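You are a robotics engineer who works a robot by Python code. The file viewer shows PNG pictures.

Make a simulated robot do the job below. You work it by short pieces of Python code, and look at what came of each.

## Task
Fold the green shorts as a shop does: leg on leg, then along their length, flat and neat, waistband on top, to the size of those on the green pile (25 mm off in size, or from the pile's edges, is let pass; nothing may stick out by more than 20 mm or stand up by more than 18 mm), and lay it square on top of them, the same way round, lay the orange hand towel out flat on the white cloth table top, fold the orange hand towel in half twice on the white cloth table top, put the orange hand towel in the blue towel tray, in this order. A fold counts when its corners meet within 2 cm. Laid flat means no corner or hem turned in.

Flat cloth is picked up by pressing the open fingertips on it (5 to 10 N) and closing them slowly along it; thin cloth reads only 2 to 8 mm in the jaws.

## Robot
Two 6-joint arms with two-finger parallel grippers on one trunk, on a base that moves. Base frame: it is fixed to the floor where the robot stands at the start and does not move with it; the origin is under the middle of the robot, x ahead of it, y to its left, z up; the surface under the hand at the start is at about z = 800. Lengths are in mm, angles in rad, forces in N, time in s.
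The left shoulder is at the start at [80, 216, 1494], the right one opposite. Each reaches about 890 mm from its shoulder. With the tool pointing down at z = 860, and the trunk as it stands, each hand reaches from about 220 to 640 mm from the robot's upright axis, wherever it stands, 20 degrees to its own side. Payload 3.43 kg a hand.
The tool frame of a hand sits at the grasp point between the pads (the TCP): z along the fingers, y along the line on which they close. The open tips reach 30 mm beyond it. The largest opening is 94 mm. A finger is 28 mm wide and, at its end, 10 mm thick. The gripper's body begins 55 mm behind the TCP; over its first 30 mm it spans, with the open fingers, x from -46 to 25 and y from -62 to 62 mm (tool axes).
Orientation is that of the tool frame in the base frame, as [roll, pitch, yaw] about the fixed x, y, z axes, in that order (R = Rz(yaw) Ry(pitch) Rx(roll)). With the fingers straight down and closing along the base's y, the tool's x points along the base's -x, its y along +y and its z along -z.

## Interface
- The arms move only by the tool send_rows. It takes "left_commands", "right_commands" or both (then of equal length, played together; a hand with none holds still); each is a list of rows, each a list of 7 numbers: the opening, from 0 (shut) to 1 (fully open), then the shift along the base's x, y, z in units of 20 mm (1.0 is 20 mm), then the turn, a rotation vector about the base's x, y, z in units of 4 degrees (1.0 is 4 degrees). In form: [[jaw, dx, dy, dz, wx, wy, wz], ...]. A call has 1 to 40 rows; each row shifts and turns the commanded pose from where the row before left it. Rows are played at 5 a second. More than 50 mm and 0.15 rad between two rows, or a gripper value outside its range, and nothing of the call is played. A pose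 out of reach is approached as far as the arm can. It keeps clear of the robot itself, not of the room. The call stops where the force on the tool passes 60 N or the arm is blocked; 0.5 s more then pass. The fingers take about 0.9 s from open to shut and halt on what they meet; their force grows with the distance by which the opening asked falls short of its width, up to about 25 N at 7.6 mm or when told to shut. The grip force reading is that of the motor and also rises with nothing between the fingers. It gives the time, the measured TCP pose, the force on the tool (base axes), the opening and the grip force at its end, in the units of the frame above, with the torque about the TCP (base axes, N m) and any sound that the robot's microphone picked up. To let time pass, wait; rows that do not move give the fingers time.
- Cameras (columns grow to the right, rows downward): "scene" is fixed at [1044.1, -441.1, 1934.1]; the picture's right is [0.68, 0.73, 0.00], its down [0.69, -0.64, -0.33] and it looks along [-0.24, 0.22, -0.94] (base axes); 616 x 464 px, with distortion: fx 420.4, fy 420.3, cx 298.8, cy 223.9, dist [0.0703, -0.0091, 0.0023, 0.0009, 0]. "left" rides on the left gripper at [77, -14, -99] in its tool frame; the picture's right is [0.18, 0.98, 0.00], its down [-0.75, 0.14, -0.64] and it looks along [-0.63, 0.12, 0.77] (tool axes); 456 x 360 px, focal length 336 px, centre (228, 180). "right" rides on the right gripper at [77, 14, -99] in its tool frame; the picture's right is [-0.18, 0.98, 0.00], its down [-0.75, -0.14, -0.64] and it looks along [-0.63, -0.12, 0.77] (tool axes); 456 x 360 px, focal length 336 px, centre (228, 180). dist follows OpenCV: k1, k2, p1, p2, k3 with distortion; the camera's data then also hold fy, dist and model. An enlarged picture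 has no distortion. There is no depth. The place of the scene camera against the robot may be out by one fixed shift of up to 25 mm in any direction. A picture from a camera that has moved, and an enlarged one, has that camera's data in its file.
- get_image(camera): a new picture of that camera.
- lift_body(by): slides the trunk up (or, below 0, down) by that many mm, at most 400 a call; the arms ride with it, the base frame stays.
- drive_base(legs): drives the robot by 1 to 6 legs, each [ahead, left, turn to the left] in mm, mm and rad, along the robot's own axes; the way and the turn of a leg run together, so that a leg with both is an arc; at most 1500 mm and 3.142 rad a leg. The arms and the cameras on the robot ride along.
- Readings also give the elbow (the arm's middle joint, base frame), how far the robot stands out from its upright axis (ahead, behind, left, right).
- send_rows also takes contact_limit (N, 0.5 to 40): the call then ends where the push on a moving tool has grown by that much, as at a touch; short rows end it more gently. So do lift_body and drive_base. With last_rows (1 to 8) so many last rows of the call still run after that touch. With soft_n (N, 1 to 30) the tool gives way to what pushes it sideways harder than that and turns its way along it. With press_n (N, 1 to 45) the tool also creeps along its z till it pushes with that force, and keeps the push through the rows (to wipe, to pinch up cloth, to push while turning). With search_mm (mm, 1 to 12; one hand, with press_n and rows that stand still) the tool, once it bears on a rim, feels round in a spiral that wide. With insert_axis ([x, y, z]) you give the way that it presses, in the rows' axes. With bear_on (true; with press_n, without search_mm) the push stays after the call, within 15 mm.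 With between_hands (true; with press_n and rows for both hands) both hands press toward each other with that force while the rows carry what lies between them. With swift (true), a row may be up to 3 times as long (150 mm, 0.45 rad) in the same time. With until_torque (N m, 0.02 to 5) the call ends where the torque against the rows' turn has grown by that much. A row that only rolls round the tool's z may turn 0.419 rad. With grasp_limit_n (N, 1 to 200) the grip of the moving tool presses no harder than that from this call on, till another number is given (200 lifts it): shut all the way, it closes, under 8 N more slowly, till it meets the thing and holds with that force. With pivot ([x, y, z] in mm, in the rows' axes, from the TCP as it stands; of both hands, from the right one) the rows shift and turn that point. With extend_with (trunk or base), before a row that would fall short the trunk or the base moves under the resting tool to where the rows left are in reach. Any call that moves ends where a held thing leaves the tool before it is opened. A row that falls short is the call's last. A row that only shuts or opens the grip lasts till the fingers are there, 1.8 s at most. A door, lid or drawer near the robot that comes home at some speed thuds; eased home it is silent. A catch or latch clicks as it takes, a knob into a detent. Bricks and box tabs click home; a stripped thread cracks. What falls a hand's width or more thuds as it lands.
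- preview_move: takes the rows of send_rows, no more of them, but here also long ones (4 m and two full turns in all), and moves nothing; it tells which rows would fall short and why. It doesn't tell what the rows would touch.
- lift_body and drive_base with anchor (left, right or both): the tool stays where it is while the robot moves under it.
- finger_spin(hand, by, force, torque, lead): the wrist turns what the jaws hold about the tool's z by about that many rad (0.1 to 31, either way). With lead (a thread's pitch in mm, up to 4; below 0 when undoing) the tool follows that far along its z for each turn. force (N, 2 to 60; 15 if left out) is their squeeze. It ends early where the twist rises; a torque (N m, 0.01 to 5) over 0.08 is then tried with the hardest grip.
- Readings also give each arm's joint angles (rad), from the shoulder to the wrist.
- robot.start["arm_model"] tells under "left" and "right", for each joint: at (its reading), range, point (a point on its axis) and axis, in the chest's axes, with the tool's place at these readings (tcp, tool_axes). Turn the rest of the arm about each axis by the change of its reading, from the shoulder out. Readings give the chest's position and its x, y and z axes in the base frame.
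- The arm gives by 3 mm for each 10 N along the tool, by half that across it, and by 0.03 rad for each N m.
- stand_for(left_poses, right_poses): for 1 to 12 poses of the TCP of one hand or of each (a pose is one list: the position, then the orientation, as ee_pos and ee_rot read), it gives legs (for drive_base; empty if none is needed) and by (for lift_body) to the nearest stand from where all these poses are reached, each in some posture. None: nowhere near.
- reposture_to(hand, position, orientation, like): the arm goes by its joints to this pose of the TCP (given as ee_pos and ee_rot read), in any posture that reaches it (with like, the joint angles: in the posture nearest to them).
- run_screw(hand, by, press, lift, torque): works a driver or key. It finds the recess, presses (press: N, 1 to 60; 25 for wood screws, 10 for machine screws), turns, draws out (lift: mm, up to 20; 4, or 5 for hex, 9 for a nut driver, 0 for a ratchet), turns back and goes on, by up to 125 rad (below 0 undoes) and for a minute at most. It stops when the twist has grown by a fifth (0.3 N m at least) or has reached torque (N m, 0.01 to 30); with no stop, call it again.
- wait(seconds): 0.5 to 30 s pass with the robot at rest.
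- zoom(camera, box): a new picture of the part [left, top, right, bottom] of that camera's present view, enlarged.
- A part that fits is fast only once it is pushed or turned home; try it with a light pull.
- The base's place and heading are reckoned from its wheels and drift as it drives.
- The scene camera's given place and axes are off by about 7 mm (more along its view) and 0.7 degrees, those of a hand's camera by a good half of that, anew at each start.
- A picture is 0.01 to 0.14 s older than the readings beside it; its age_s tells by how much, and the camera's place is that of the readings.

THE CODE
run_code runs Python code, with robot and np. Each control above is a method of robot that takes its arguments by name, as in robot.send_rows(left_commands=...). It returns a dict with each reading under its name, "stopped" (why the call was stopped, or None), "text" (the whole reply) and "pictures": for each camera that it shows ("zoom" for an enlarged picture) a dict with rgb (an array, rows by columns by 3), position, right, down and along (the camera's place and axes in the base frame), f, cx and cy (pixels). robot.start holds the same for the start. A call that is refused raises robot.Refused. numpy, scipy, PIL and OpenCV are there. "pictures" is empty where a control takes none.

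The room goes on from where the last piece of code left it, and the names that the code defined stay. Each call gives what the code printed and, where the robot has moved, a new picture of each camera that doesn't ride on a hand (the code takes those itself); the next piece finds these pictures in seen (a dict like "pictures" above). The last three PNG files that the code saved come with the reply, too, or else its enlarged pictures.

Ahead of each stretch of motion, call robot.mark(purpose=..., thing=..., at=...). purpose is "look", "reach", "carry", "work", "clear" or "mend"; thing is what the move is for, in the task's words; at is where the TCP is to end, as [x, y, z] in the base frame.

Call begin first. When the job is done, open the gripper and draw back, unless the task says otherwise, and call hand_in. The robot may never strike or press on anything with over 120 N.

Request:
begin()

```text
The code runs in /workdir/runs/start0.
time: 0.0
left_ee_pos: [543.6, 205.9, 1044.0]
left_ee_rot: [3.141, 0.0, -3.14]
left_ft_force: [0.4, 0.8, 0.0]
left_wrist_torque: [0.04, 0.02, 0.0]
left_grip_width: 93.8
left_finger_force: 0.0
left_joint angles: [-0.019, 0.337, 0.0, 1.623, 0.0, -1.958, 0.019]
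left_elbow: [233.8, 216.3, 1164.3]
right_ee_pos: [516.0, -315.4, 1044.2]
right_ee_rot: [3.14, 0.0, 3.141]
right_ft_force: [0.2, 0.4, 0.2]
right_wrist_torque: [0.01, -0.01, -0.01]
right_grip_width: 94.0
right_finger_force: 0.0
right_joint angles: [0.225, 0.295, 0.0, 1.684, 0.0, -1.979, -0.225]
right_elbow: [217.8, -248.7, 1159.7]
trunk travel left (down, up): [-825.0, 15.0]
robot x, y, heading: [-2.3, -0.9, 0.002]
stands out: [589.0, 332.0, 304.0, 377.0]
chest position: [0.5, 0.5, 1493.3]
chest axes: [[1.0, 0.0, -0.0002], [0.0, 1.0, 0.0], [0.0002, 0.0, 1.0]]
at 0 s; pictures: scene
```

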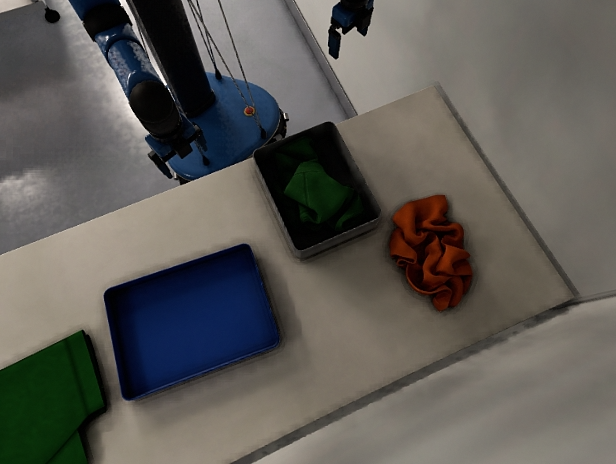

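```python
from PIL import Image
import cv2, json
print(robot.start.keys())
for k,v in robot.start.items():
    if k not in('pictures','text'): print(k, v)
print({k:(v if k!='rgb' else v.shape) for k,v in robot.start['pictures']['scene'].items()})
def save(p,name,scale=1):
    im=Image.fromarray(p['rgb'] if isinstance(p,dict) else p)
    if scale!=1: im=im.resize((int(im.width*scale),int(im.height*scale)),Image.LANCZOS)
    im.save(name)
for c in ['scene','left','right']:
    r=robot.get_image(camera=c)
    p=r['pictures'][c]
    print(c,{k:(v if k!='rgb' else v.shape) for k,v in p.items()})
    save(p,c+'.png',2)
```

```text
dict_keys(['stopped', 'text', 'time', 'left_ee_pos', 'left_ee_rot', 'left_ft_force', 'left_wrist_torque', 'left_grip_width', 'left_finger_force', 'left_joint angles', 'left_elbow', 'right_ee_pos', 'right_ee_rot', 'right_ft_force', 'right_wrist_torque', 'right_grip_width', 'right_finger_force', 'right_joint angles', 'right_elbow', 'trunk travel left (down, up)', 'robot x, y, heading', 'stands out', 'chest position', 'chest axes', 'pictures', 'arm_model'])
stopped None
time 0.0
left_ee_pos [543.6, 205.9, 1044.0]
left_ee_rot [3.141, 0.0, -3.14]
left_ft_force [0.4, 0.8, 0.0]
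left_wrist_torque [0.04, 0.02, 0.0]
left_grip_width 93.8
left_finger_force 0.0
left_joint angles [-0.019, 0.337, 0.0, 1.623, 0.0, -1.958, 0.019]
left_elbow [233.8, 216.3, 1164.3]
right_ee_pos [516.0, -315.4, 1044.2]
right_ee_rot [3.14, 0.0, 3.141]
right_ft_force [0.2, 0.4, 0.2]
right_wrist_torque [0.01, -0.01, -0.01]
right_grip_width 94.0
right_finger_force 0.0
right_joint angles [0.225, 0.295, 0.0, 1.684, 0.0, -1.979, -0.225]
right_elbow [217.8, -248.7, 1159.7]
trunk travel left (down, up) [-825.0, 15.0]
robot x, y, heading [-2.3, -0.9, 0.002]
stands out [589.0, 332.0, 304.0, 377.0]
chest position [0.5, 0.5, 1493.3]
chest axes [[1.0, 0.0, -0.0002], [0.0, 1.0, 0.0], [0.0002, 0.0, 1.0]]
arm_model {'left': {'at': [-0.01937, 0.33615, 0.0, 1.62281, 0.0, -1.95896, 0.01937], 'range': [[-1.8675, 1.8675], [-1.15192, 2.16421], [0.0, 0.0], [0.03491, 2.56563], [-2.86234, 2.86234], [-2.00713, 2.00713], [-3.00197, 3.00197]], 'point': [[79.6, 215.7, 102.1], [79.6, 215.7, 0.2], [115.5, 215.0, -102.4], [234.2, 212.7, -329.7], [342.2, 210.6, -325.4], [542.1, 206.7, -243.7], [542.1, 206.7, -313.7]], 'axis': [[-0.0002, 0.0, 1.0], [-0.0194, -0.9998, 0.0], [0.0, 0.0, 0.0], [-0.0194, -0.9998, 0.0], [-0.9253, 0.018, -0.3787], [-0.0194, -0.9998, 0.0], [-0.0003, 0.0, 1.0]], 'slides': [False, False, False, False, False, False, False], 'tcp': [542.1, 206.7, -448.7], 'tool_axes': [[-1.0, 0.0, -0.0003], [0.0, 1.0, 0.0], [0.0003, 0.0, -1.0]]}, 'right': {'at': [0.22515, 0.29514, 0.0, 1.68354, -0.00017, -1.97868, -0.22515], 'range': [[-1.8675, 1.8675], [-1.15192, 2.16421], [0.0, 0.0], [0.03491, 2.56563], [-2.86234, 2.86234], [-2.00713, 2.00713], [-3.00197, 3.00197]], 'point': [[79.6, -215.6, 102.1], [79.6, -215.6, 0.2], [110.5, -222.7, -103.8], [217.0, -247.1, -335.7], [322.2, -271.2, -329.4], [515.4,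 -315.4, -243.7], [515.4, -315.4, -313.7]], 'axis': [[0.0002, 0.0, -1.0], [-0.2233, -0.9747, 0.0], [0.0, 0.0, 0.0], [-0.2233, -0.9747, 0.0], [0.8947, -0.205, 0.3969], [-0.2233, -0.9747, 0.0001], [0.0002, -0.0001, -1.0]], 'slides': [False, False, False, False, False, False, False], 'tcp': [515.5, -315.4, -448.7], 'tool_axes': [[-1.0, 0.0, -0.0002], [0.0, 1.0, -0.0001], [0.0002, -0.0001, -1.0]]}}
{'position': array([1044.1, -441.1, 1934.1]), 'right': array([0.6799, 0.7333, 0.    ]), 'down': array([ 0.6924, -0.642 , -0.3292]), 'along': array([-0.2414,  0.2238, -0.9443]), 'f': 420.4, 'cx': 298.8, 'cy': 223.9, 'fy': 420.3, 'dist': array([ 0.0703, -0.0091,  0.0023,  0.0009,  0.    ]), 'model': 'radial', 'age_s': 0.073, 'rgb': (464, 616, 3)}
scene {'position': array([1044.1, -441.1, 1934.1]), 'right': array([0.6799, 0.7333, 0.    ]), 'down': array([ 0.6924, -0.642 , -0.3292]), 'along': array([-0.2414,  0.2238, -0.9443]), 'f': 420.4, 'cx': 298.8, 'cy': 223.9, 'fy': 420.3, 'dist': array([ 0.0703, -0.0091,  0.0023,  0.0009,  0.    ]), 'model': 'radial', 'age_s': 0.073, 'rgb': (464, 616, 3)}
left {'position': array([ 464.6,  190.9, 1143.8]), 'right': array([-1.840e-01,  9.829e-01, -1.000e-04]), 'down': array([0.7544, 0.1413, 0.641 ]), 'along': array([ 0.6301,  0.1178, -0.7675]), 'f': 336.1, 'cx': 228.0, 'cy': 180.0, 'age_s': 0.02, 'rgb': (360, 456, 3)}
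right {'position': array([ 437.9, -299.6, 1143.7]), 'right': array([1.834e-01, 9.830e-01, 6.000e-04]), 'down': array([ 0.7535, -0.141 ,  0.6422]), 'along': array([ 0.6314, -0.1174, -0.7665]), 'f': 336.1, 'cx': 228.0, 'cy': 180.0, 'age_s': 0.025, 'rgb': (360, 456, 3)}
at 0 s; pictures: scene.png, left.png, right.png
```

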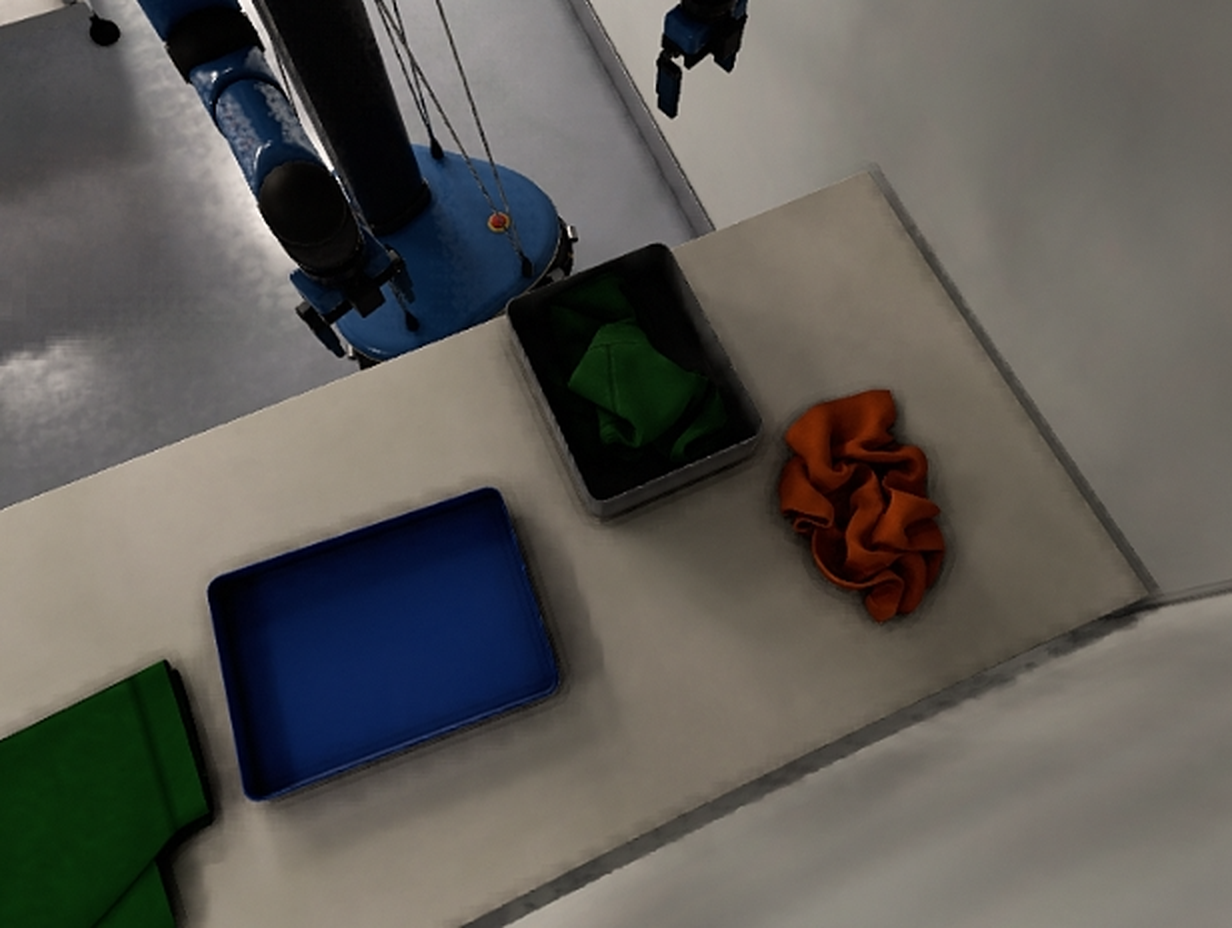

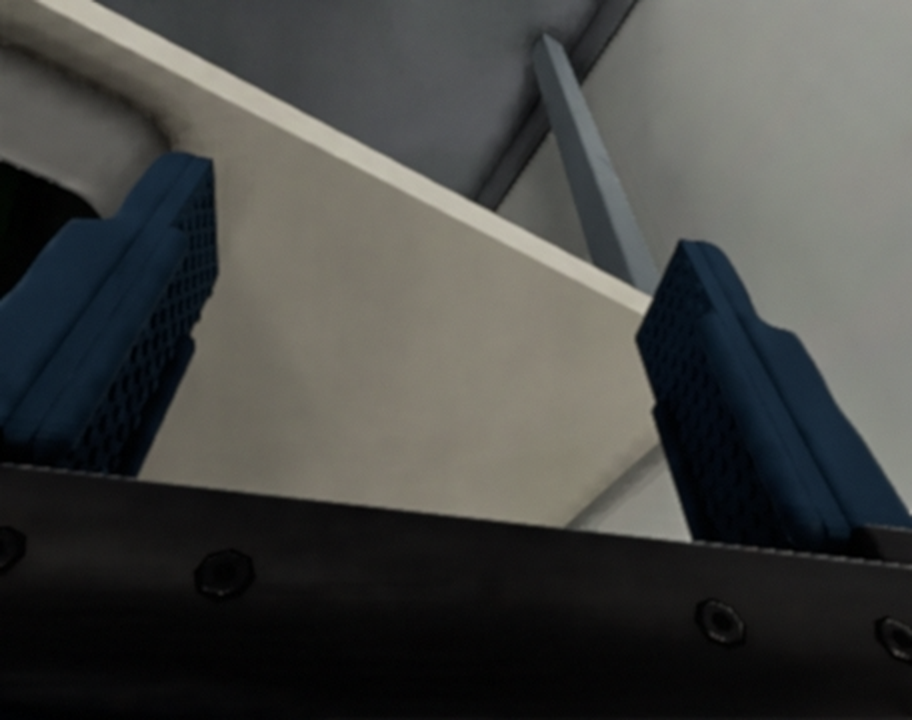

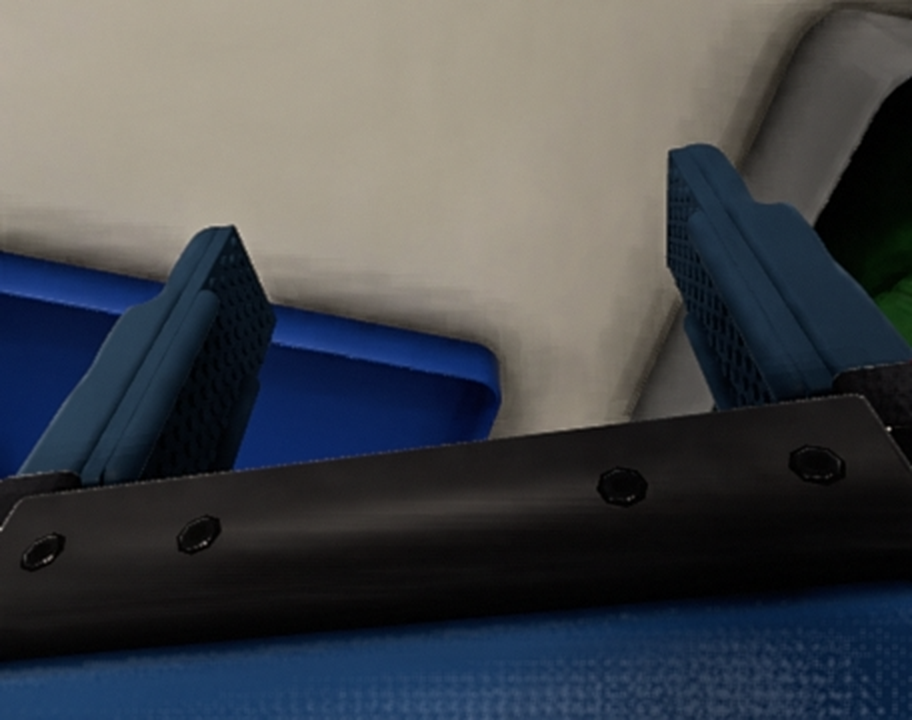

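```python
import numpy as np
from scipy.spatial.transform import Rotation as Rot
def proj(p,P):
    P=np.asarray(P,float); d=P-np.array(p['position'])
    x=d@np.array(p['right']); y=d@np.array(p['down']); z=d@np.array(p['along'])
    x=x/z; y=y/z
    if 'dist' in p and p['dist'] is not None:
        k1,k2,p1,p2,k3=p['dist']; r2=x*x+y*y
        s=1+k1*r2+k2*r2*r2+k3*r2**3
        x,y=x*s+2*p1*x*y+p2*(r2+2*x*x), y*s+p1*(r2+2*y*y)+2*p2*x*y
    u=p['f']*x+p['cx']; v=p.get('fy',p['f'])*y+p['cy']
    u=np.where(z>0,u,-1e4)
    return np.stack([u,v],-1)
def ray(p,u,v):
    x=(u-p['cx'])/p['f']; y=(v-p['cy'])/p.get('fy',p['f'])
    if 'dist' in p and p['dist'] is not None:
        K=np.array([[p['f'],0,p['cx']],[0,p.get('fy',p['f']),p['cy']],[0,0,1]])
        x,y=cv2.undistortPoints(np.array([[[u,v]]],float),K,np.array(p['dist']))[0,0]
    d=np.array(p['right'])*x+np.array(p['down'])*y+np.array(p['along'])
    return np.array(p['position'],float),d/np.linalg.norm(d)
def bp(p,u,v,z=800):
    o,d=ray(p,u,v); return o+d*(z-o[2])/d[2]
def tri(*rays):
    A=np.zeros((3,3));b=np.zeros(3)
    for o,d in rays:
        M=np.eye(3)-np.outer(d,d);A+=M;b+=M@o
    X=np.linalg.solve(A,b)
    return X,[round(float(np.linalg.norm(np.cross(X-o,d))),1) for o,d in rays]
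def gam(im,g=0.6):
    return (255*(im/255.)**g).astype(np.uint8)
def ortho(p,xr,yr,z=800,s=1.0,grid=100,g=0.7,name=None):
    # image: up=+x, left=+y
    xs=np.arange(xr[1],xr[0],-1/s); ys=np.arange(yr[1],yr[0],-1/s)
    X,Y=np.meshgrid(xs,ys,indexing='ij')
    uv=proj(p,np.stack([X,Y,np.full_like(X,z)],-1)).astype(np.float32)
    im=cv2.remap(p['rgb'],uv[...,0],uv[...,1],cv2.INTER_CUBIC)
    im=gam(im,g).copy()
    if grid:
        ov=im.copy()
        for x in range(int(np.ceil(xr[0]/grid))*grid,int(xr[1])+1,grid):
            r=int(round((xr[1]-x)*s)); cv2.line(ov,(0,r),(im.shape[1],r),(255,255,0),1); cv2.putText(im,str(x),(2,r-2),0,0.4,(255,255,255),1);cv2.putText(ov,str(x),(2,r-2),0,0.4,(255,255,255),1)
        for y in range(int(np.ceil(yr[0]/grid))*grid,int(yr[1])+1,grid):
            c=int(round((yr[1]-y)*s)); cv2.line(ov,(c,0),(c,im.shape[0]),(255,255,0),1); cv2.putText(im,str(y),(c+2,12),0,0.4,(255,255,255),1);cv2.putText(ov,str(y),(c+2,12),0,0.4,(255,255,255),1)
        im=(0.7*im+0.3*ov).astype(np.uint8)
    if name: Image.fromarray(im).save(name)
    return im
def pic(c): return robot.get_image(camera=c)['pictures'][c]
def zoom(c,box): return robot.zoom(camera=c,box=box)['pictures']['zoom']
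S0=pic('scene')
ortho(S0,(0,1500),(-1200,700),800,0.7,name='o.png')
z=zoom('scene',[235,105,405,275]); print(z['rgb'].shape); save(gam(z['rgb'],0.5),'z1.png')
z=zoom('scene',[0,300,164,464]); save(gam(z['rgb'],0.6),'z2.png')
```

```text
(462, 616, 3)
at 0 s; pictures: o.png, z1.png, z2.png
```

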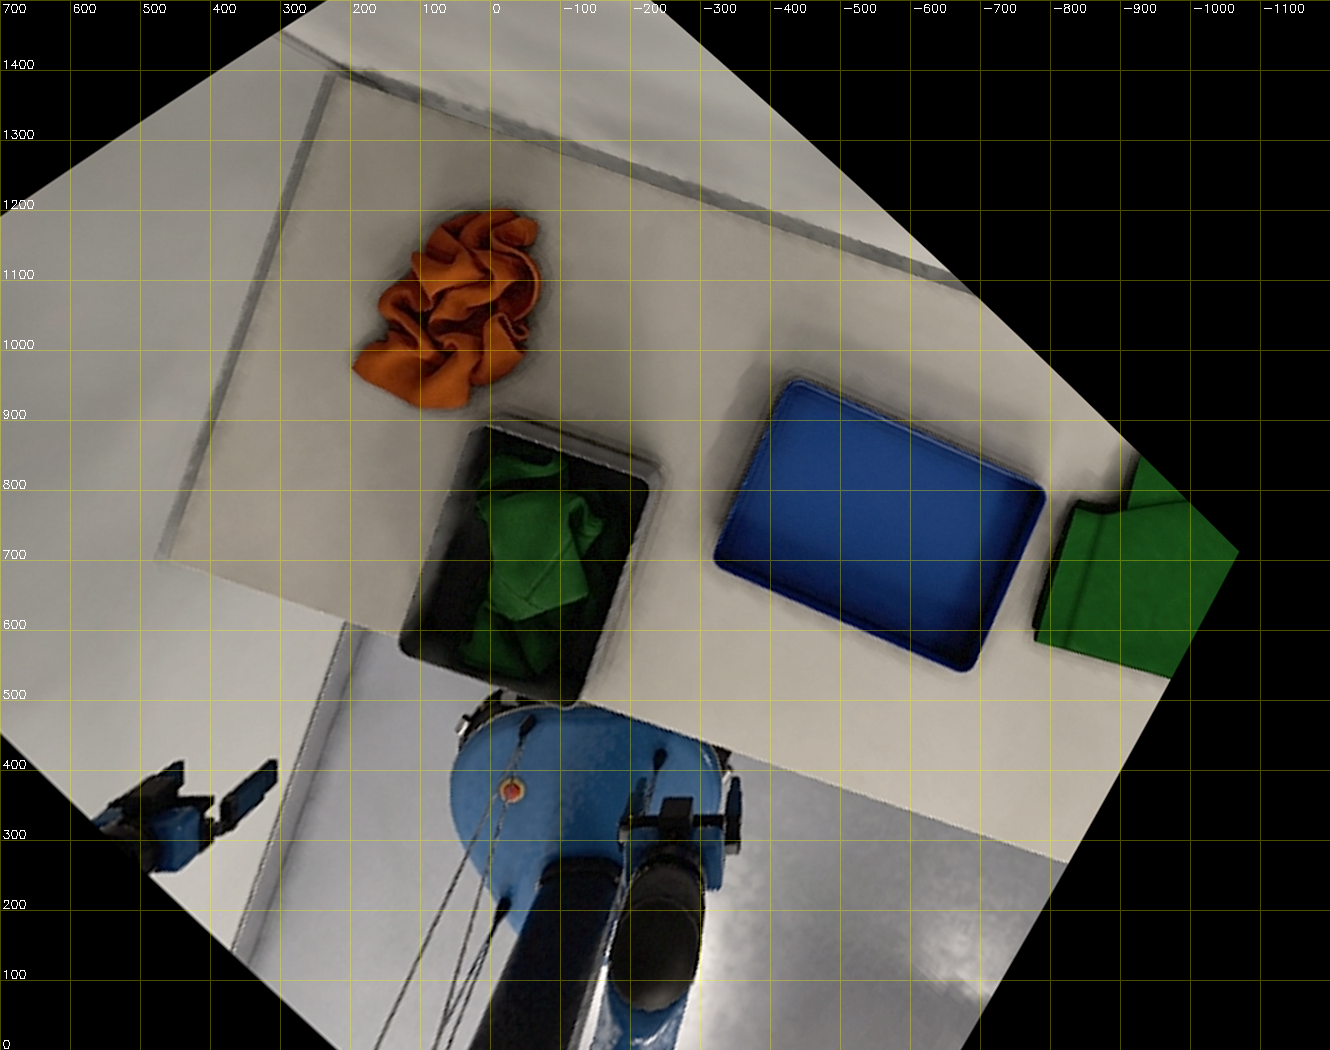

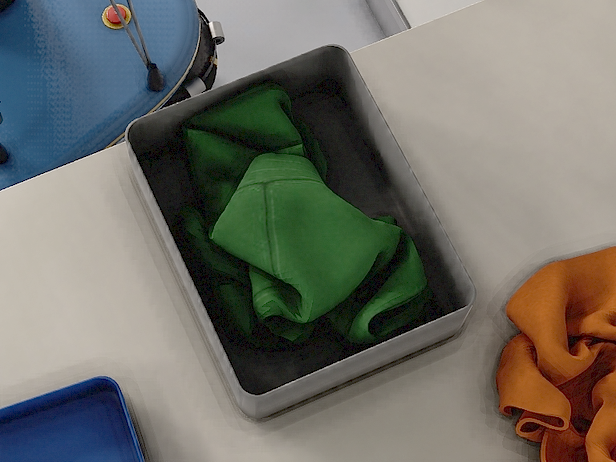

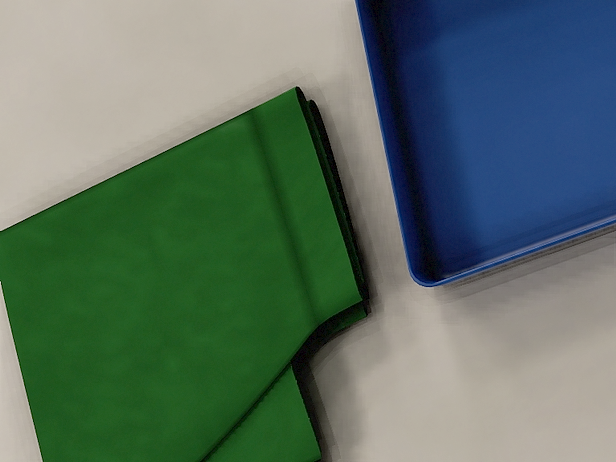

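```python
# table near edge fit
g=cv2.cvtColor(S0['rgb'],cv2.COLOR_RGB2GRAY).astype(float)
z=zoom('scene',[0,160,200,310]); save(z,'z1.png')
z2=zoom('scene',[330,60,470,165]); save(z2,'z2.png')
print({k:v for k,v in z.items() if k!='rgb'})
for uv in [(0,255),(178,185),(358,115),(434,85),(574,298),(240,462)]:
    print(uv,bp(S0,*uv).round(0))
print(robot.start['text'])
print([m for m in dir(robot) if not m.startswith('_')])
```

```text
{'position': array([1044.1, -441.1, 1934.1]), 'right': array([0.6799, 0.7333, 0.    ]), 'down': array([ 0.6924, -0.642 , -0.3292]), 'along': array([-0.2414,  0.2238, -0.9443]), 'f': 1302.3, 'cx': 909.2, 'cy': 197.4, 'age_s': 0.073}
(0, 255) [ 269. -825.  800.]
(178, 185) [ 424. -350.  800.]
(358, 115) [615. 208. 800.]
(434, 85) [703. 462. 800.]
(574, 298) [1393.  217.  800.]
(240, 462) [1092. -674.  800.]
time: 0.0
left_ee_pos: [543.6, 205.9, 1044.0]
left_ee_rot: [3.141, 0.0, -3.14]
left_ft_force: [0.4, 0.8, 0.0]
left_wrist_torque: [0.04, 0.02, 0.0]
left_grip_width: 93.8
left_finger_force: 0.0
left_joint angles: [-0.019, 0.337, 0.0, 1.623, 0.0, -1.958, 0.019]
left_elbow: [233.8, 216.3, 1164.3]
right_ee_pos: [516.0, -315.4, 1044.2]
right_ee_rot: [3.14, 0.0, 3.141]
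right_ft_force: [0.2, 0.4, 0.2]
right_wrist_torque: [0.01, -0.01, -0.01]
right_grip_width: 94.0
right_finger_force: 0.0
right_joint angles: [0.225, 0.295, 0.0, 1.684, 0.0, -1.979, -0.225]
right_elbow: [217.8, -248.7, 1159.7]
trunk travel left (down, up): [-825.0, 15.0]
robot x, y, heading: [-2.3, -0.9, 0.002]
stands out: [589.0, 332.0, 304.0, 377.0]
chest position: [0.5, 0.5, 1493.3]
chest axes: [[1.0, 0.0, -0.0002], [0.0, 1.0, 0.0], [0.0002, 0.0, 1.0]]
['Refused', 'start']
at 0 s; pictures: z1.png, z2.png
```

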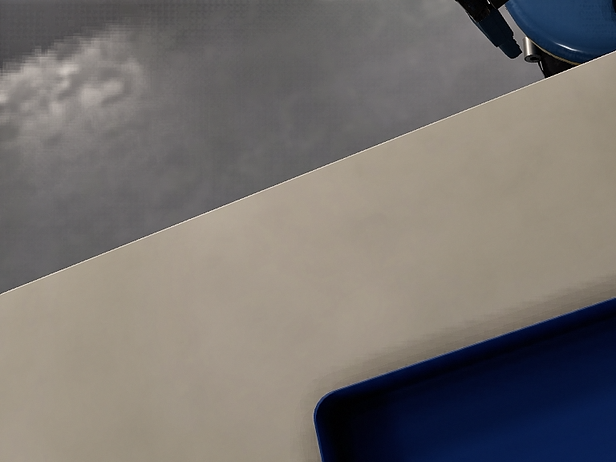

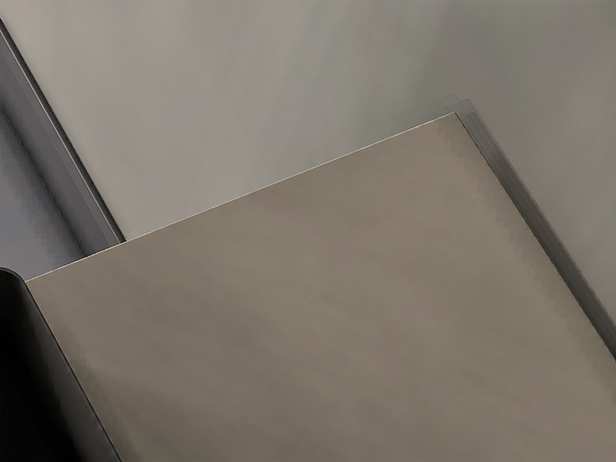

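```python
lib=r'''
import numpy as np, cv2
from PIL import Image
from scipy.spatial.transform import Rotation as Rot, Slerp
from scipy.optimize import least_squares
TA=np.radians(-18.65)
RT=Rot.from_euler('z',TA).as_matrix()
def W(p): return RT@np.asarray(p,float)      # table frame -> base frame
def T(p): return RT.T@np.asarray(p,float)    # base frame -> table frame
def tcam(p):
    q=dict(p)
    for k in('position','right','down','along'): q[k]=T(p[k])
    return q
RD=np.diag([-1.,1,-1])
def ori(yaw=0,tilt=0,tdir=None):
    # table-frame tool orientation: down, yawed (deg); fingers tilted toward direction tdir (deg; default yaw)
    R=Rot.from_euler('z',yaw,degrees=True).as_matrix()@RD
    if tilt:
        a=np.radians(yaw if tdir is None else tdir)
        R=Rot.from_rotvec(np.radians(tilt)*np.array([np.sin(a),-np.cos(a),0])).as_matrix()@R
    return R
ST={}
def upd(r):
    for k,v in r.items():
        if k not in('pictures','text'): ST[k]=v
    return r
def pose(h):
    return T(ST[h+'_ee_pos']), RT.T@Rot.from_euler('xyz',ST[h+'_ee_rot']).as_matrix()
def show(r=None):
    if r is not None and r.get('stopped'): print('STOPPED:',r['stopped'])
    for h in('left','right'):
        p,R=pose(h)
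        yaw=np.degrees(np.arctan2(-R[0,1],R[1,1]))
        print(h,p.round(1),'z',R[:,2].round(2),'yaw',round(yaw,1),'w',ST[h+'_grip_width'],'gf',ST[h+'_finger_force'],'F',T(ST[h+'_ft_force']).round(1),'q',ST[h+'_joint angles'])
    b=ST['robot x, y, heading']; print('base',T([b[0],b[1],0])[:2].round(0),round(np.degrees(b[2]-TA),1),'chest z',ST['chest position'][2],'t',ST['time'])
AM=robot.start['arm_model']
def fk(h,q,full=False):
    m=AM[h]; R=np.eye(3); t=np.zeros(3); pts=[]
    for i in range(7):
        a=np.array(m['axis'][i]); P=np.array(m['point'][i])
        pts.append(R@P+t)
        if np.linalg.norm(a)<.5: continue
        Ri=Rot.from_rotvec(a/np.linalg.norm(a)*(q[i]-m['at'][i])).as_matrix()
        t=R@(P-Ri@P)+t; R=R@Ri
    p=R@np.array(m['tcp'])+t; Rt=R@np.array(m['tool_axes']).T
    return (p,Rt,pts) if full else (p,Rt)
def chest():
    return T(ST['chest position']), RT.T@np.array(ST['chest axes']).T
def mkchest(x,y,z,hd=0): return np.array([x,y,z],float),Rot.from_euler('z',hd,degrees=True).as_matrix()
IDX=[0,1,3,4,5,6]
def ik(h,p,R,q0=None,ch=None):
    c,Rc=ch if ch is not None else chest()
    pl=Rc.T@(np.asarray(p,float)-c); Rl=Rc.T@R
    q0=np.array(ST[h+'_joint angles'] if q0 is None else q0,float)
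    rg=np.array(AM[h]['range'])[IDX]
    def f(x):
        q=np.zeros(7); q[IDX]=x; a,b=fk(h,q)
        return np.r_[a-pl,200*Rot.from_matrix(b@Rl.T).as_rotvec()]
    s=least_squares(f,np.clip(q0[IDX],rg[:,0]+1e-3,rg[:,1]-1e-3),bounds=(rg[:,0],rg[:,1]),max_nfev=60)
    q=np.zeros(7); q[IDX]=s.x
    return q,float(np.linalg.norm(s.fun))
JAW={'left':1.0,'right':1.0}
def track(h,wps,speed=36,wspeed=6.5):
    # wps: list of (pos,R or None,jaw or None). returns dense arrays + cost
    p0,R0=pose(h); P=[p0];Rs=[R0];J=[JAW[h]]
    for w in wps:
        P.append(np.array(w[0],float) if w[0] is not None else P[-1]); Rs.append(w[1] if len(w)>1 and w[1] is not None else Rs[-1]); J.append(w[2] if len(w)>2 and w[2] is not None else J[-1])
    cost=[max(np.linalg.norm(P[i+1]-P[i])/speed,np.degrees(Rot.from_matrix(Rs[i+1]@Rs[i].T).magnitude())/wspeed,abs(J[i+1]-J[i])*3,1e-3) for i in range(len(wps))]
    return P,Rs,J,cost
def plan(left=None,right=None,speed=36,wspeed=6.5,n=None,smooth=True,ease=True):
    tr={h:track(h,w,speed,wspeed) for h,w in(('left',left),('right',right)) if w}
    if len(tr)==2 and len(left)==len(right):
        c=np.maximum(tr['left'][3],tr['right'][3]); costs={h:c for h in tr}
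    else: costs={h:np.array(tr[h][3]) for h in tr}
    tot=max(c.sum() for c in costs.values())
    if n is None: n=max(1,int(np.ceil(tot+(1.5 if ease and tot>2 else 0))))
    if ease and n>=4:
        v=np.ones(n); v[0]=v[-1]=0.45; v[1]=v[-2]=0.85
    else: v=np.ones(n)
    s=np.r_[0,np.cumsum(v)]/v.sum()
    out={}; traj={}
    for h,(P,Rs,J,_) in tr.items():
        k=np.r_[0,np.cumsum(costs[h])]; k/=k[-1]
        P=np.array(P)
        pp=np.stack([np.interp(s,k,P[:,i]) for i in range(3)],1)
        if smooth and n>=4 and len(P)>2:
            d=0.6/n
            pa=np.stack([np.interp(s-d,k,P[:,i]) for i in range(3)],1); pb=np.stack([np.interp(s+d,k,P[:,i]) for i in range(3)],1)
            pp[2:-2]=((pa+pb+pp)/3)[2:-2]
        rr=Slerp(k,Rot.from_matrix(np.array(Rs)))(np.clip(s,0,1)); jj=np.interp(s,k,J)
        rows=[]
        for i in range(n):
            dp=W(pp[i+1]-pp[i])/20; dw=np.degrees(W((rr[i+1]*rr[i].inv()).as_rotvec()))/4
            rows.append([float(np.clip(jj[i+1],0,1))]+[float(x) for x in dp]+[float(x) for x in dw])
        out[h+'_commands']=rows; traj[h]=(pp,rr.as_matrix())
    return out,traj
def check(traj,ch=None,verbose=True):
    ok=True
    for h,(pp,rr) in traj.items():
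        q=np.array(ST[h+'_joint angles']); errs=[];Q=[]
        for p,R in zip(pp,rr):
            q,e=ik(h,p,R,q,ch); errs.append(e); Q.append(q)
        Q=np.array(Q)
        if verbose: print(h,'n',len(pp)-1,'maxerr',round(max(errs),1),'at',int(np.argmax(errs)),'qend',Q[-1].round(2),'maxdq',np.abs(np.diff(Q,axis=0)).max().round(2))
        ok&=max(errs)<4
    return ok
def prev(left=None,right=None,**k):
    rows,traj=plan(left,right,**k); check(traj)
    n=len(next(iter(rows.values())))
    r=robot.preview_move(**{a:b[:40] for a,b in rows.items()}); print(n,'rows;',r['text'][:600])
def send(rows,**kw):
    n=len(next(iter(rows.values()))); r=None
    for i in range(0,n,40):
        r=upd(robot.send_rows(**{a:b[i:i+40] for a,b in rows.items()},**kw))
        for a,b in rows.items(): JAW[a.split('_')[0]]=b[min(i+40,n)-1][0]
        if r.get('stopped'): break
    return r
def go(left=None,right=None,speed=36,wspeed=6.5,n=None,smooth=True,ease=True,force=False,quiet=False,**kw):
    rows,traj=plan(left,right,speed,wspeed,n,smooth,ease)
    if not force and not check(traj,verbose=False):
        check(traj); raise RuntimeError('not reachable; nothing moved')
    r=send(rows,**kw)
    if not quiet or r.get('stopped'): show(r)
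    return r
def mark(purpose,thing,at):
    robot.mark(purpose=purpose,thing=thing,at=[float(x) for x in W(at)])
def legto(x,y,hd=0):
    b=ST['robot x, y, heading']; c=T([b[0],b[1],0]); h=b[2]-TA
    d=Rot.from_euler('z',-h).as_matrix()@(np.array([x,y,0])-c); dt=np.radians(hd)-h
    return [float(d[0]),float(d[1]),float(dt)]
def tpic(c): return tcam(robot.get_image(camera=c)['pictures'][c])
def tzoom(c,box): return tcam(robot.zoom(camera=c,box=[int(b) for b in box])['pictures']['zoom'])
'''
open('lib.py','w').write(lib); exec(lib)
upd(robot.start); show()
for h in('left','right'):
    p,R=pose(h); print(ik(h,p,R))
S0t=tcam(S0)
ortho(S0t,(400,1300),(-900,750),800,0.8,name='o.png')
```

```text
left [ 449.2  368.9 1044. ] z [-0.  0. -1.] yaw 18.7 w 93.8 gf 0.0 F [0.1 0.9 0. ] q [-0.019, 0.337, 0.0, 1.623, 0.0, -1.958, 0.019]
right [ 589.8 -133.8 1044.2] z [-0.  0. -1.] yaw 18.6 w 94.0 gf 0.0 F [0.1 0.4 0.2] q [0.225, 0.295, 0.0, 1.684, 0.0, -1.979, -0.225]
base [-2. -2.] 18.8 chest z 1493.3 t 0.0
(array([-2.23889131e-02,  3.38842594e-01,  0.00000000e+00,  1.61716707e+00,
       -6.37255960e-04, -1.95612383e+00,  2.37420835e-02]), 1.8387858498188004e-14)
(array([ 2.26950988e-01,  2.95637321e-01,  0.00000000e+00,  1.68184266e+00,
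        1.62627571e-03, -1.97785934e+00, -2.25647320e-01]), 3.771490706895419e-13)
at 0 s; pictures: o.png
```

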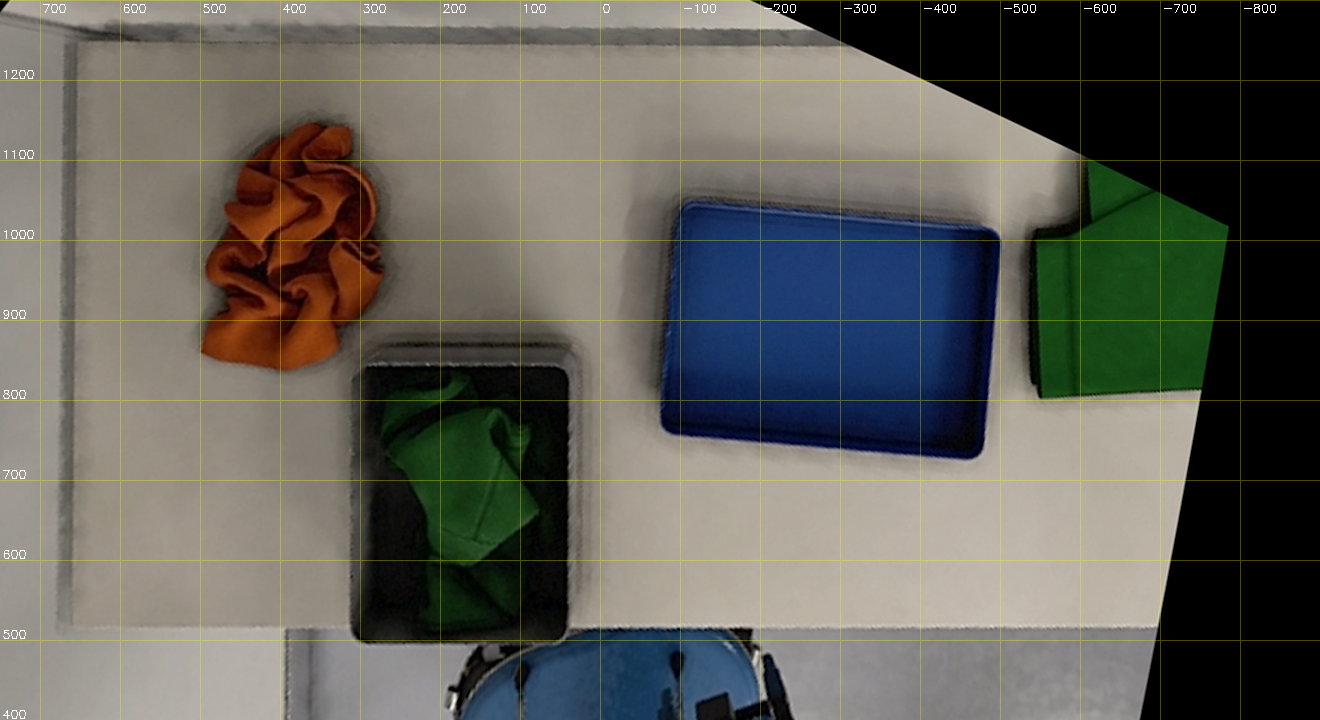

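```python
def zavg(c,box,n=4):
    zs=[tzoom(c,box) for _ in range(n)]
    z=dict(zs[0]); z['rgb']=np.mean([a['rgb'] for a in zs],0).astype(np.uint8); z['f32']=np.mean([a['rgb'] for a in zs],0); return z
def enh(z,g=0.5,mx=None):
    a=z['f32'] if 'f32' in z else z['rgb'].astype(float)
    if mx is None: mx=np.percentile(a,99.5)
    return (255*np.clip(a/mx,0,1)**g).astype(np.uint8)
za=zavg('scene',[262,130,372,212]); save(enh(za,0.55,80),'z1.png',2)
zb=zavg('scene',[270,165,380,247]); save(enh(zb,0.55,80),'z2.png',2)
zc=zavg('scene',[350,188,515,315]); save(enh(zc,0.7),'z3.png',2)
```

```text
at 0 s; pictures: z1.png, z2.png, z3.png
```

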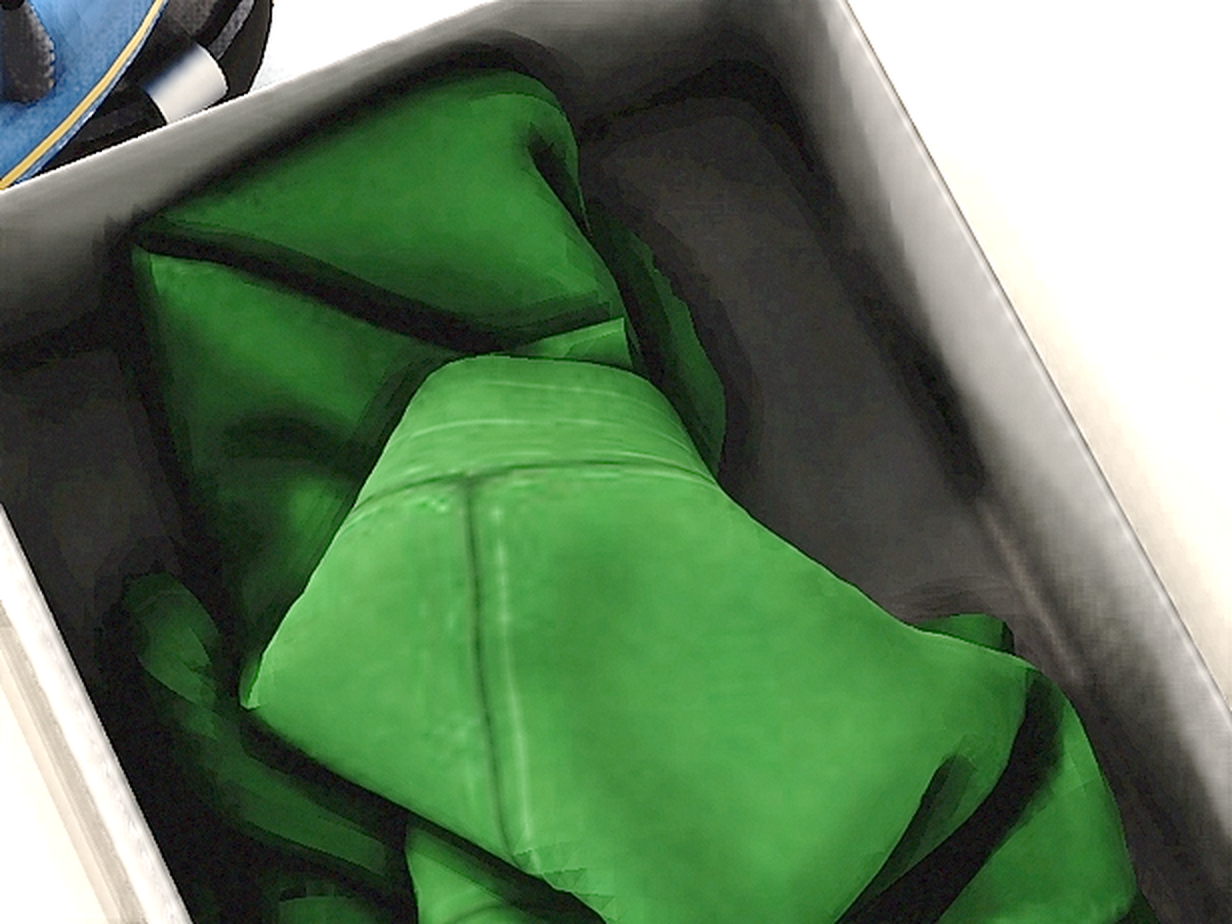

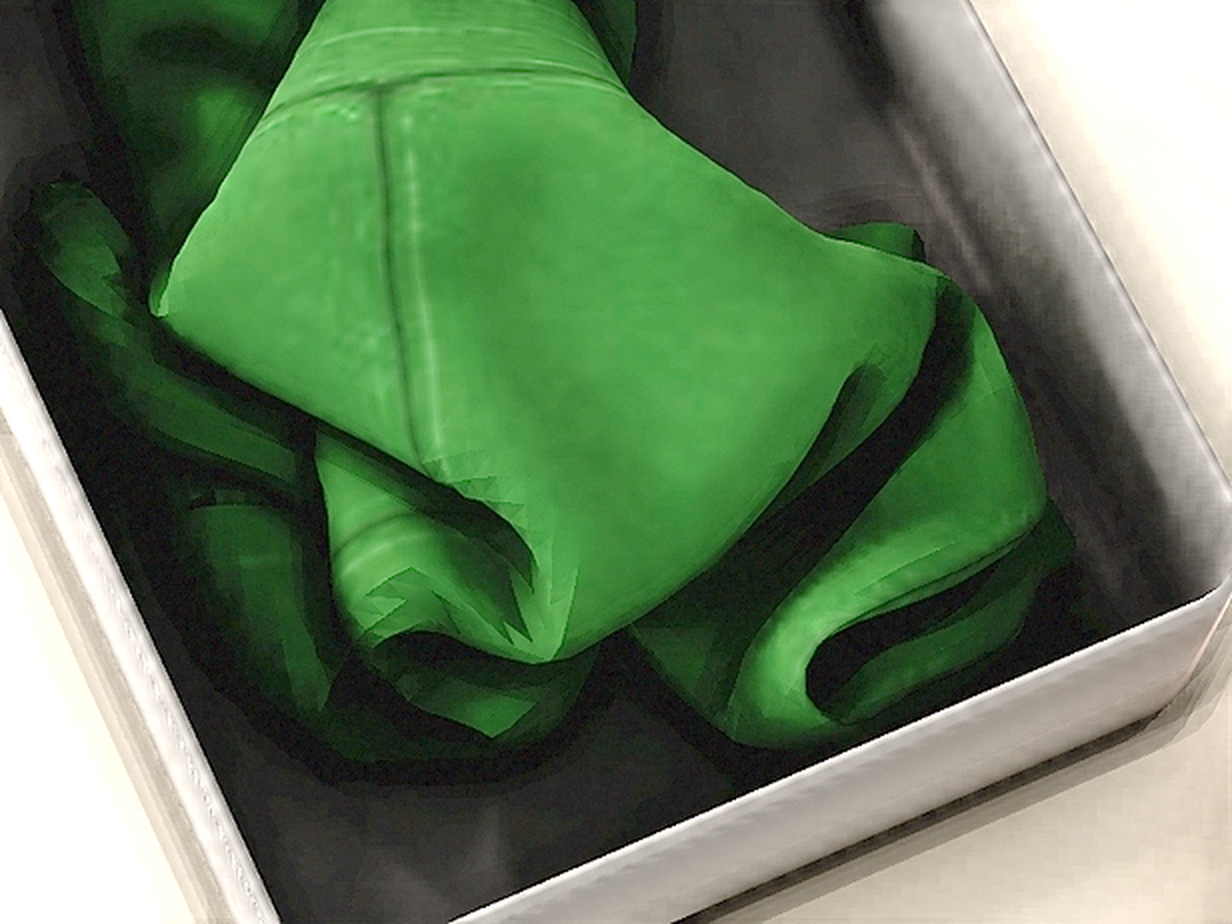

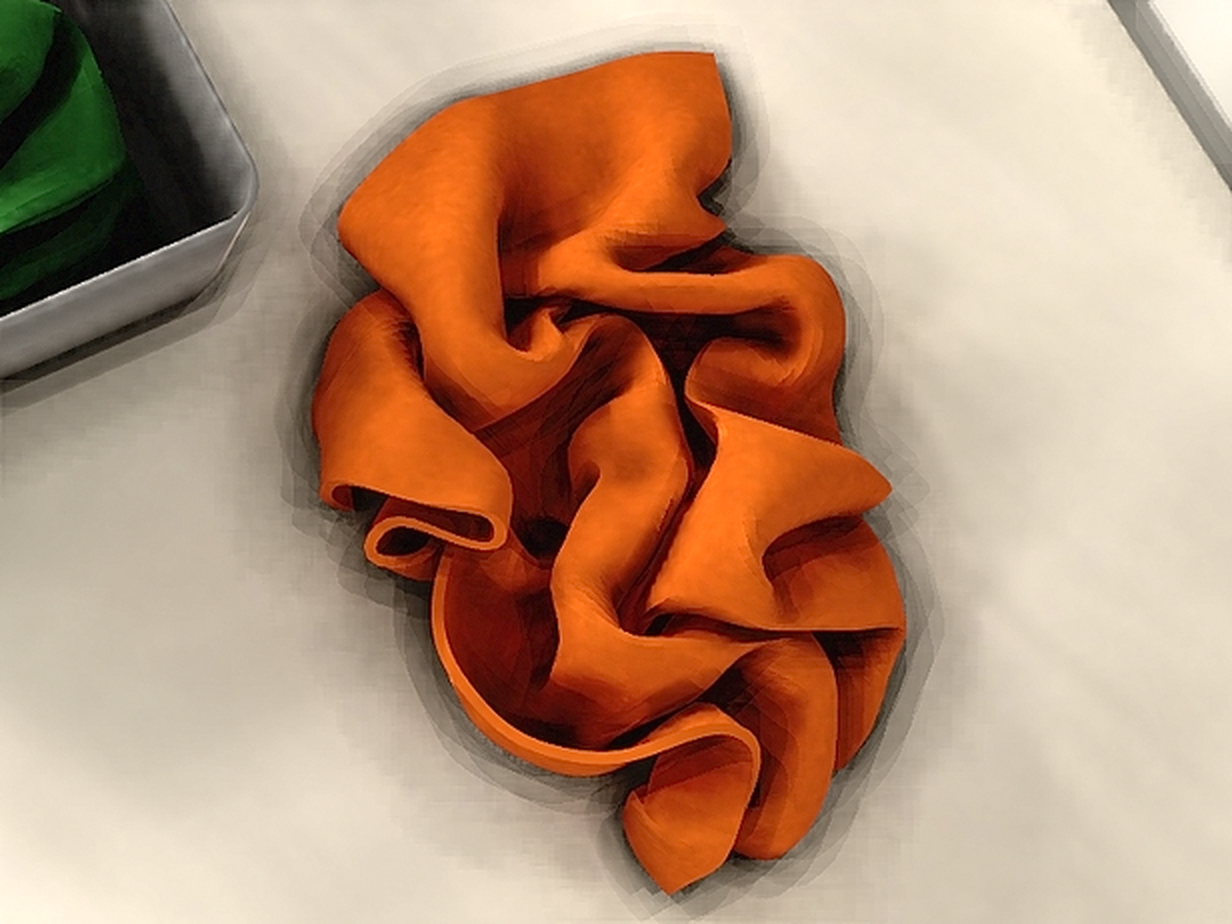

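```python
mark('reach','green shorts',[665,206,1044])
r=upd(robot.drive_base(legs=[legto(120,0,0)])); show(r)
L1=tpic('left'); save(gam(L1['rgb'],0.6),'l.png',2)
prev(right=[([600,-430,1230],ori(-50,25))])
```

```text
left [ 662.6  188.6 1044.6] z [ 0. -0. -1.] yaw -0.3 w 93.8 gf 0.0 F [0.7 0.4 0.4] q [-0.019, 0.337, 0.0, 1.623, 0.0, -1.958, 0.019]
right [ 634.1 -334.  1045.6] z [ 0. -0. -1.] yaw -0.2 w 94.0 gf 0.0 F [-0.2  0.9  0.1] q [0.225, 0.295, 0.0, 1.684, 0.0, -1.979, -0.225]
base [121. -18.] -0.4 chest z 1493.4 t 1.9
right n 11 maxerr 25.7 at 11 qend [ 0.35  0.29  0.    2.22 -0.25 -2.01  0.34] maxdq 0.07
11 rows; right hand would fall short: row 3, 4, 5, 6, 7, 8, 9, 10 (row 3: joint 5 at its end (1 is at the shoulder); short by 12.0 mm and 0.052 rad; no clear posture reaches the last pose from here; it does with the base -71.0 mm ahead and 71.0 to the left; it does with the tool turned by [-0.105, -0.227, 0.07] rad about the base axes; with extend_with the robot looks for a place from which the rows are in reach)
at 2 s; pictures: scene, l.png
```

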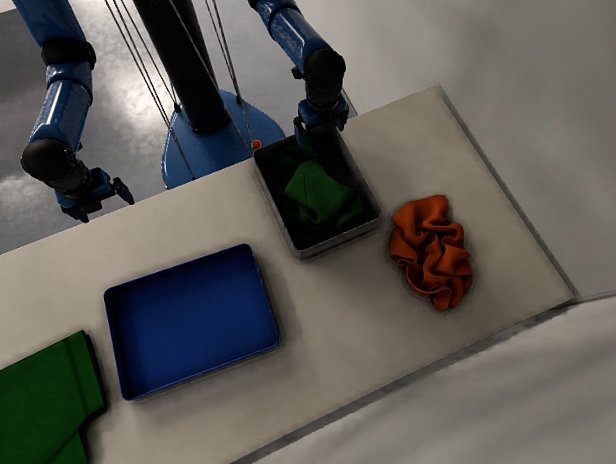

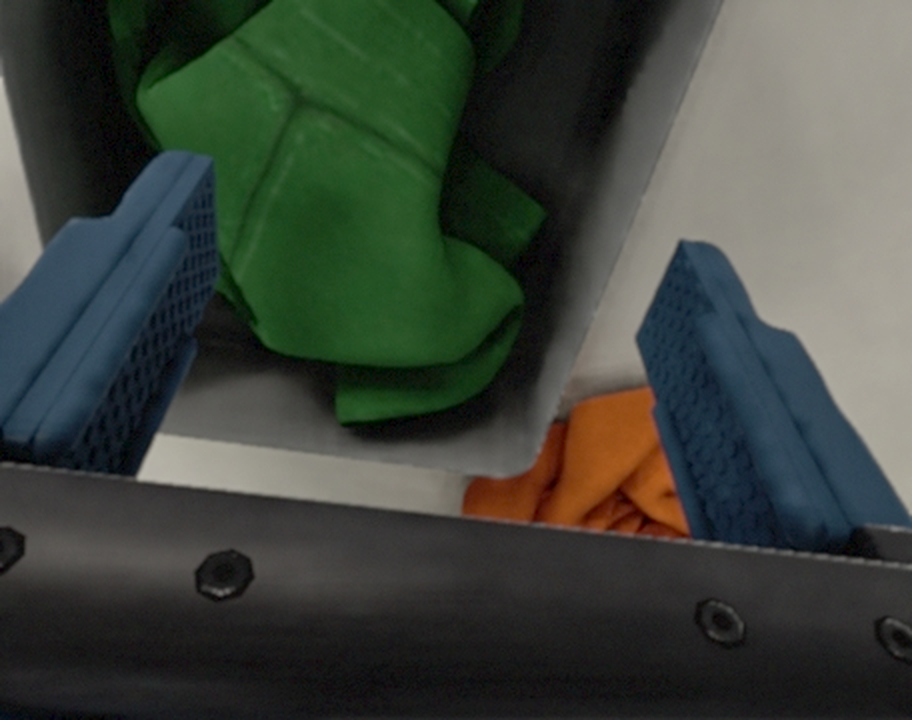

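```python
prev(right=[([660,-480,1200],ori(-50,30))])
prev(right=[([640,-520,1220],ori(-50,35))])
```

```text
right n 11 maxerr 0.0 at 1 qend [ 0.4   0.42  0.    1.94 -0.24 -1.88  0.34] maxdq 0.06
11 rows; every row is in reach
right n 11 maxerr 0.0 at 6 qend [ 0.49  0.4   0.    2.01 -0.22 -1.83  0.26] maxdq 0.05
11 rows; every row is in reach
at 2 s; pictures: scene
```

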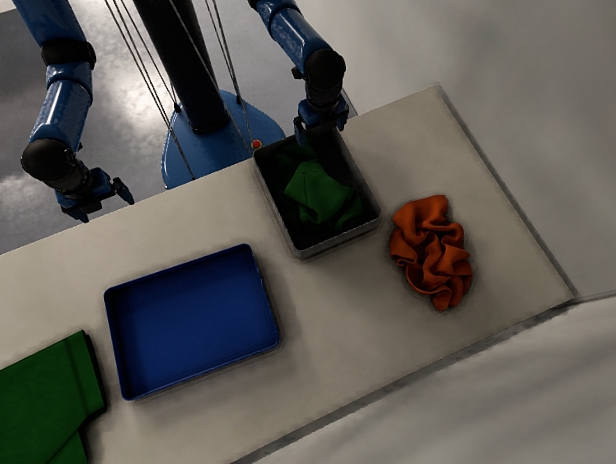

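```python
mark('look','green pile',[660,-480,1200])
go(right=[([660,-480,1200],ori(-45,30))])
R1=tpic('right'); save(gam(R1['rgb'][::-1,::-1],0.7),'r.png',2)
ortho(R1,(400,1400),(-1900,-300),800,0.7,name='o.png')
```

```text
left [ 664.7  186.7 1044.2] z [-0. -0. -1.] yaw -0.3 w 93.8 gf 0.0 F [-0.1 -1.  -0.6] q [-0.019, 0.337, 0.0, 1.623, 0.0, -1.958, 0.019]
right [ 661.4 -484.1 1197.2] z [ 0.35 -0.35 -0.87] yaw -45.0 w 94.0 gf 0.1 F [-0.2  0.5 -0.2] q [0.426, 0.408, 0.0, 1.957, -0.18, -1.864, 0.258]
base [122. -19.] -0.4 chest z 1492.9 t 4.5
at 5 s; pictures: scene, r.png, o.png
```

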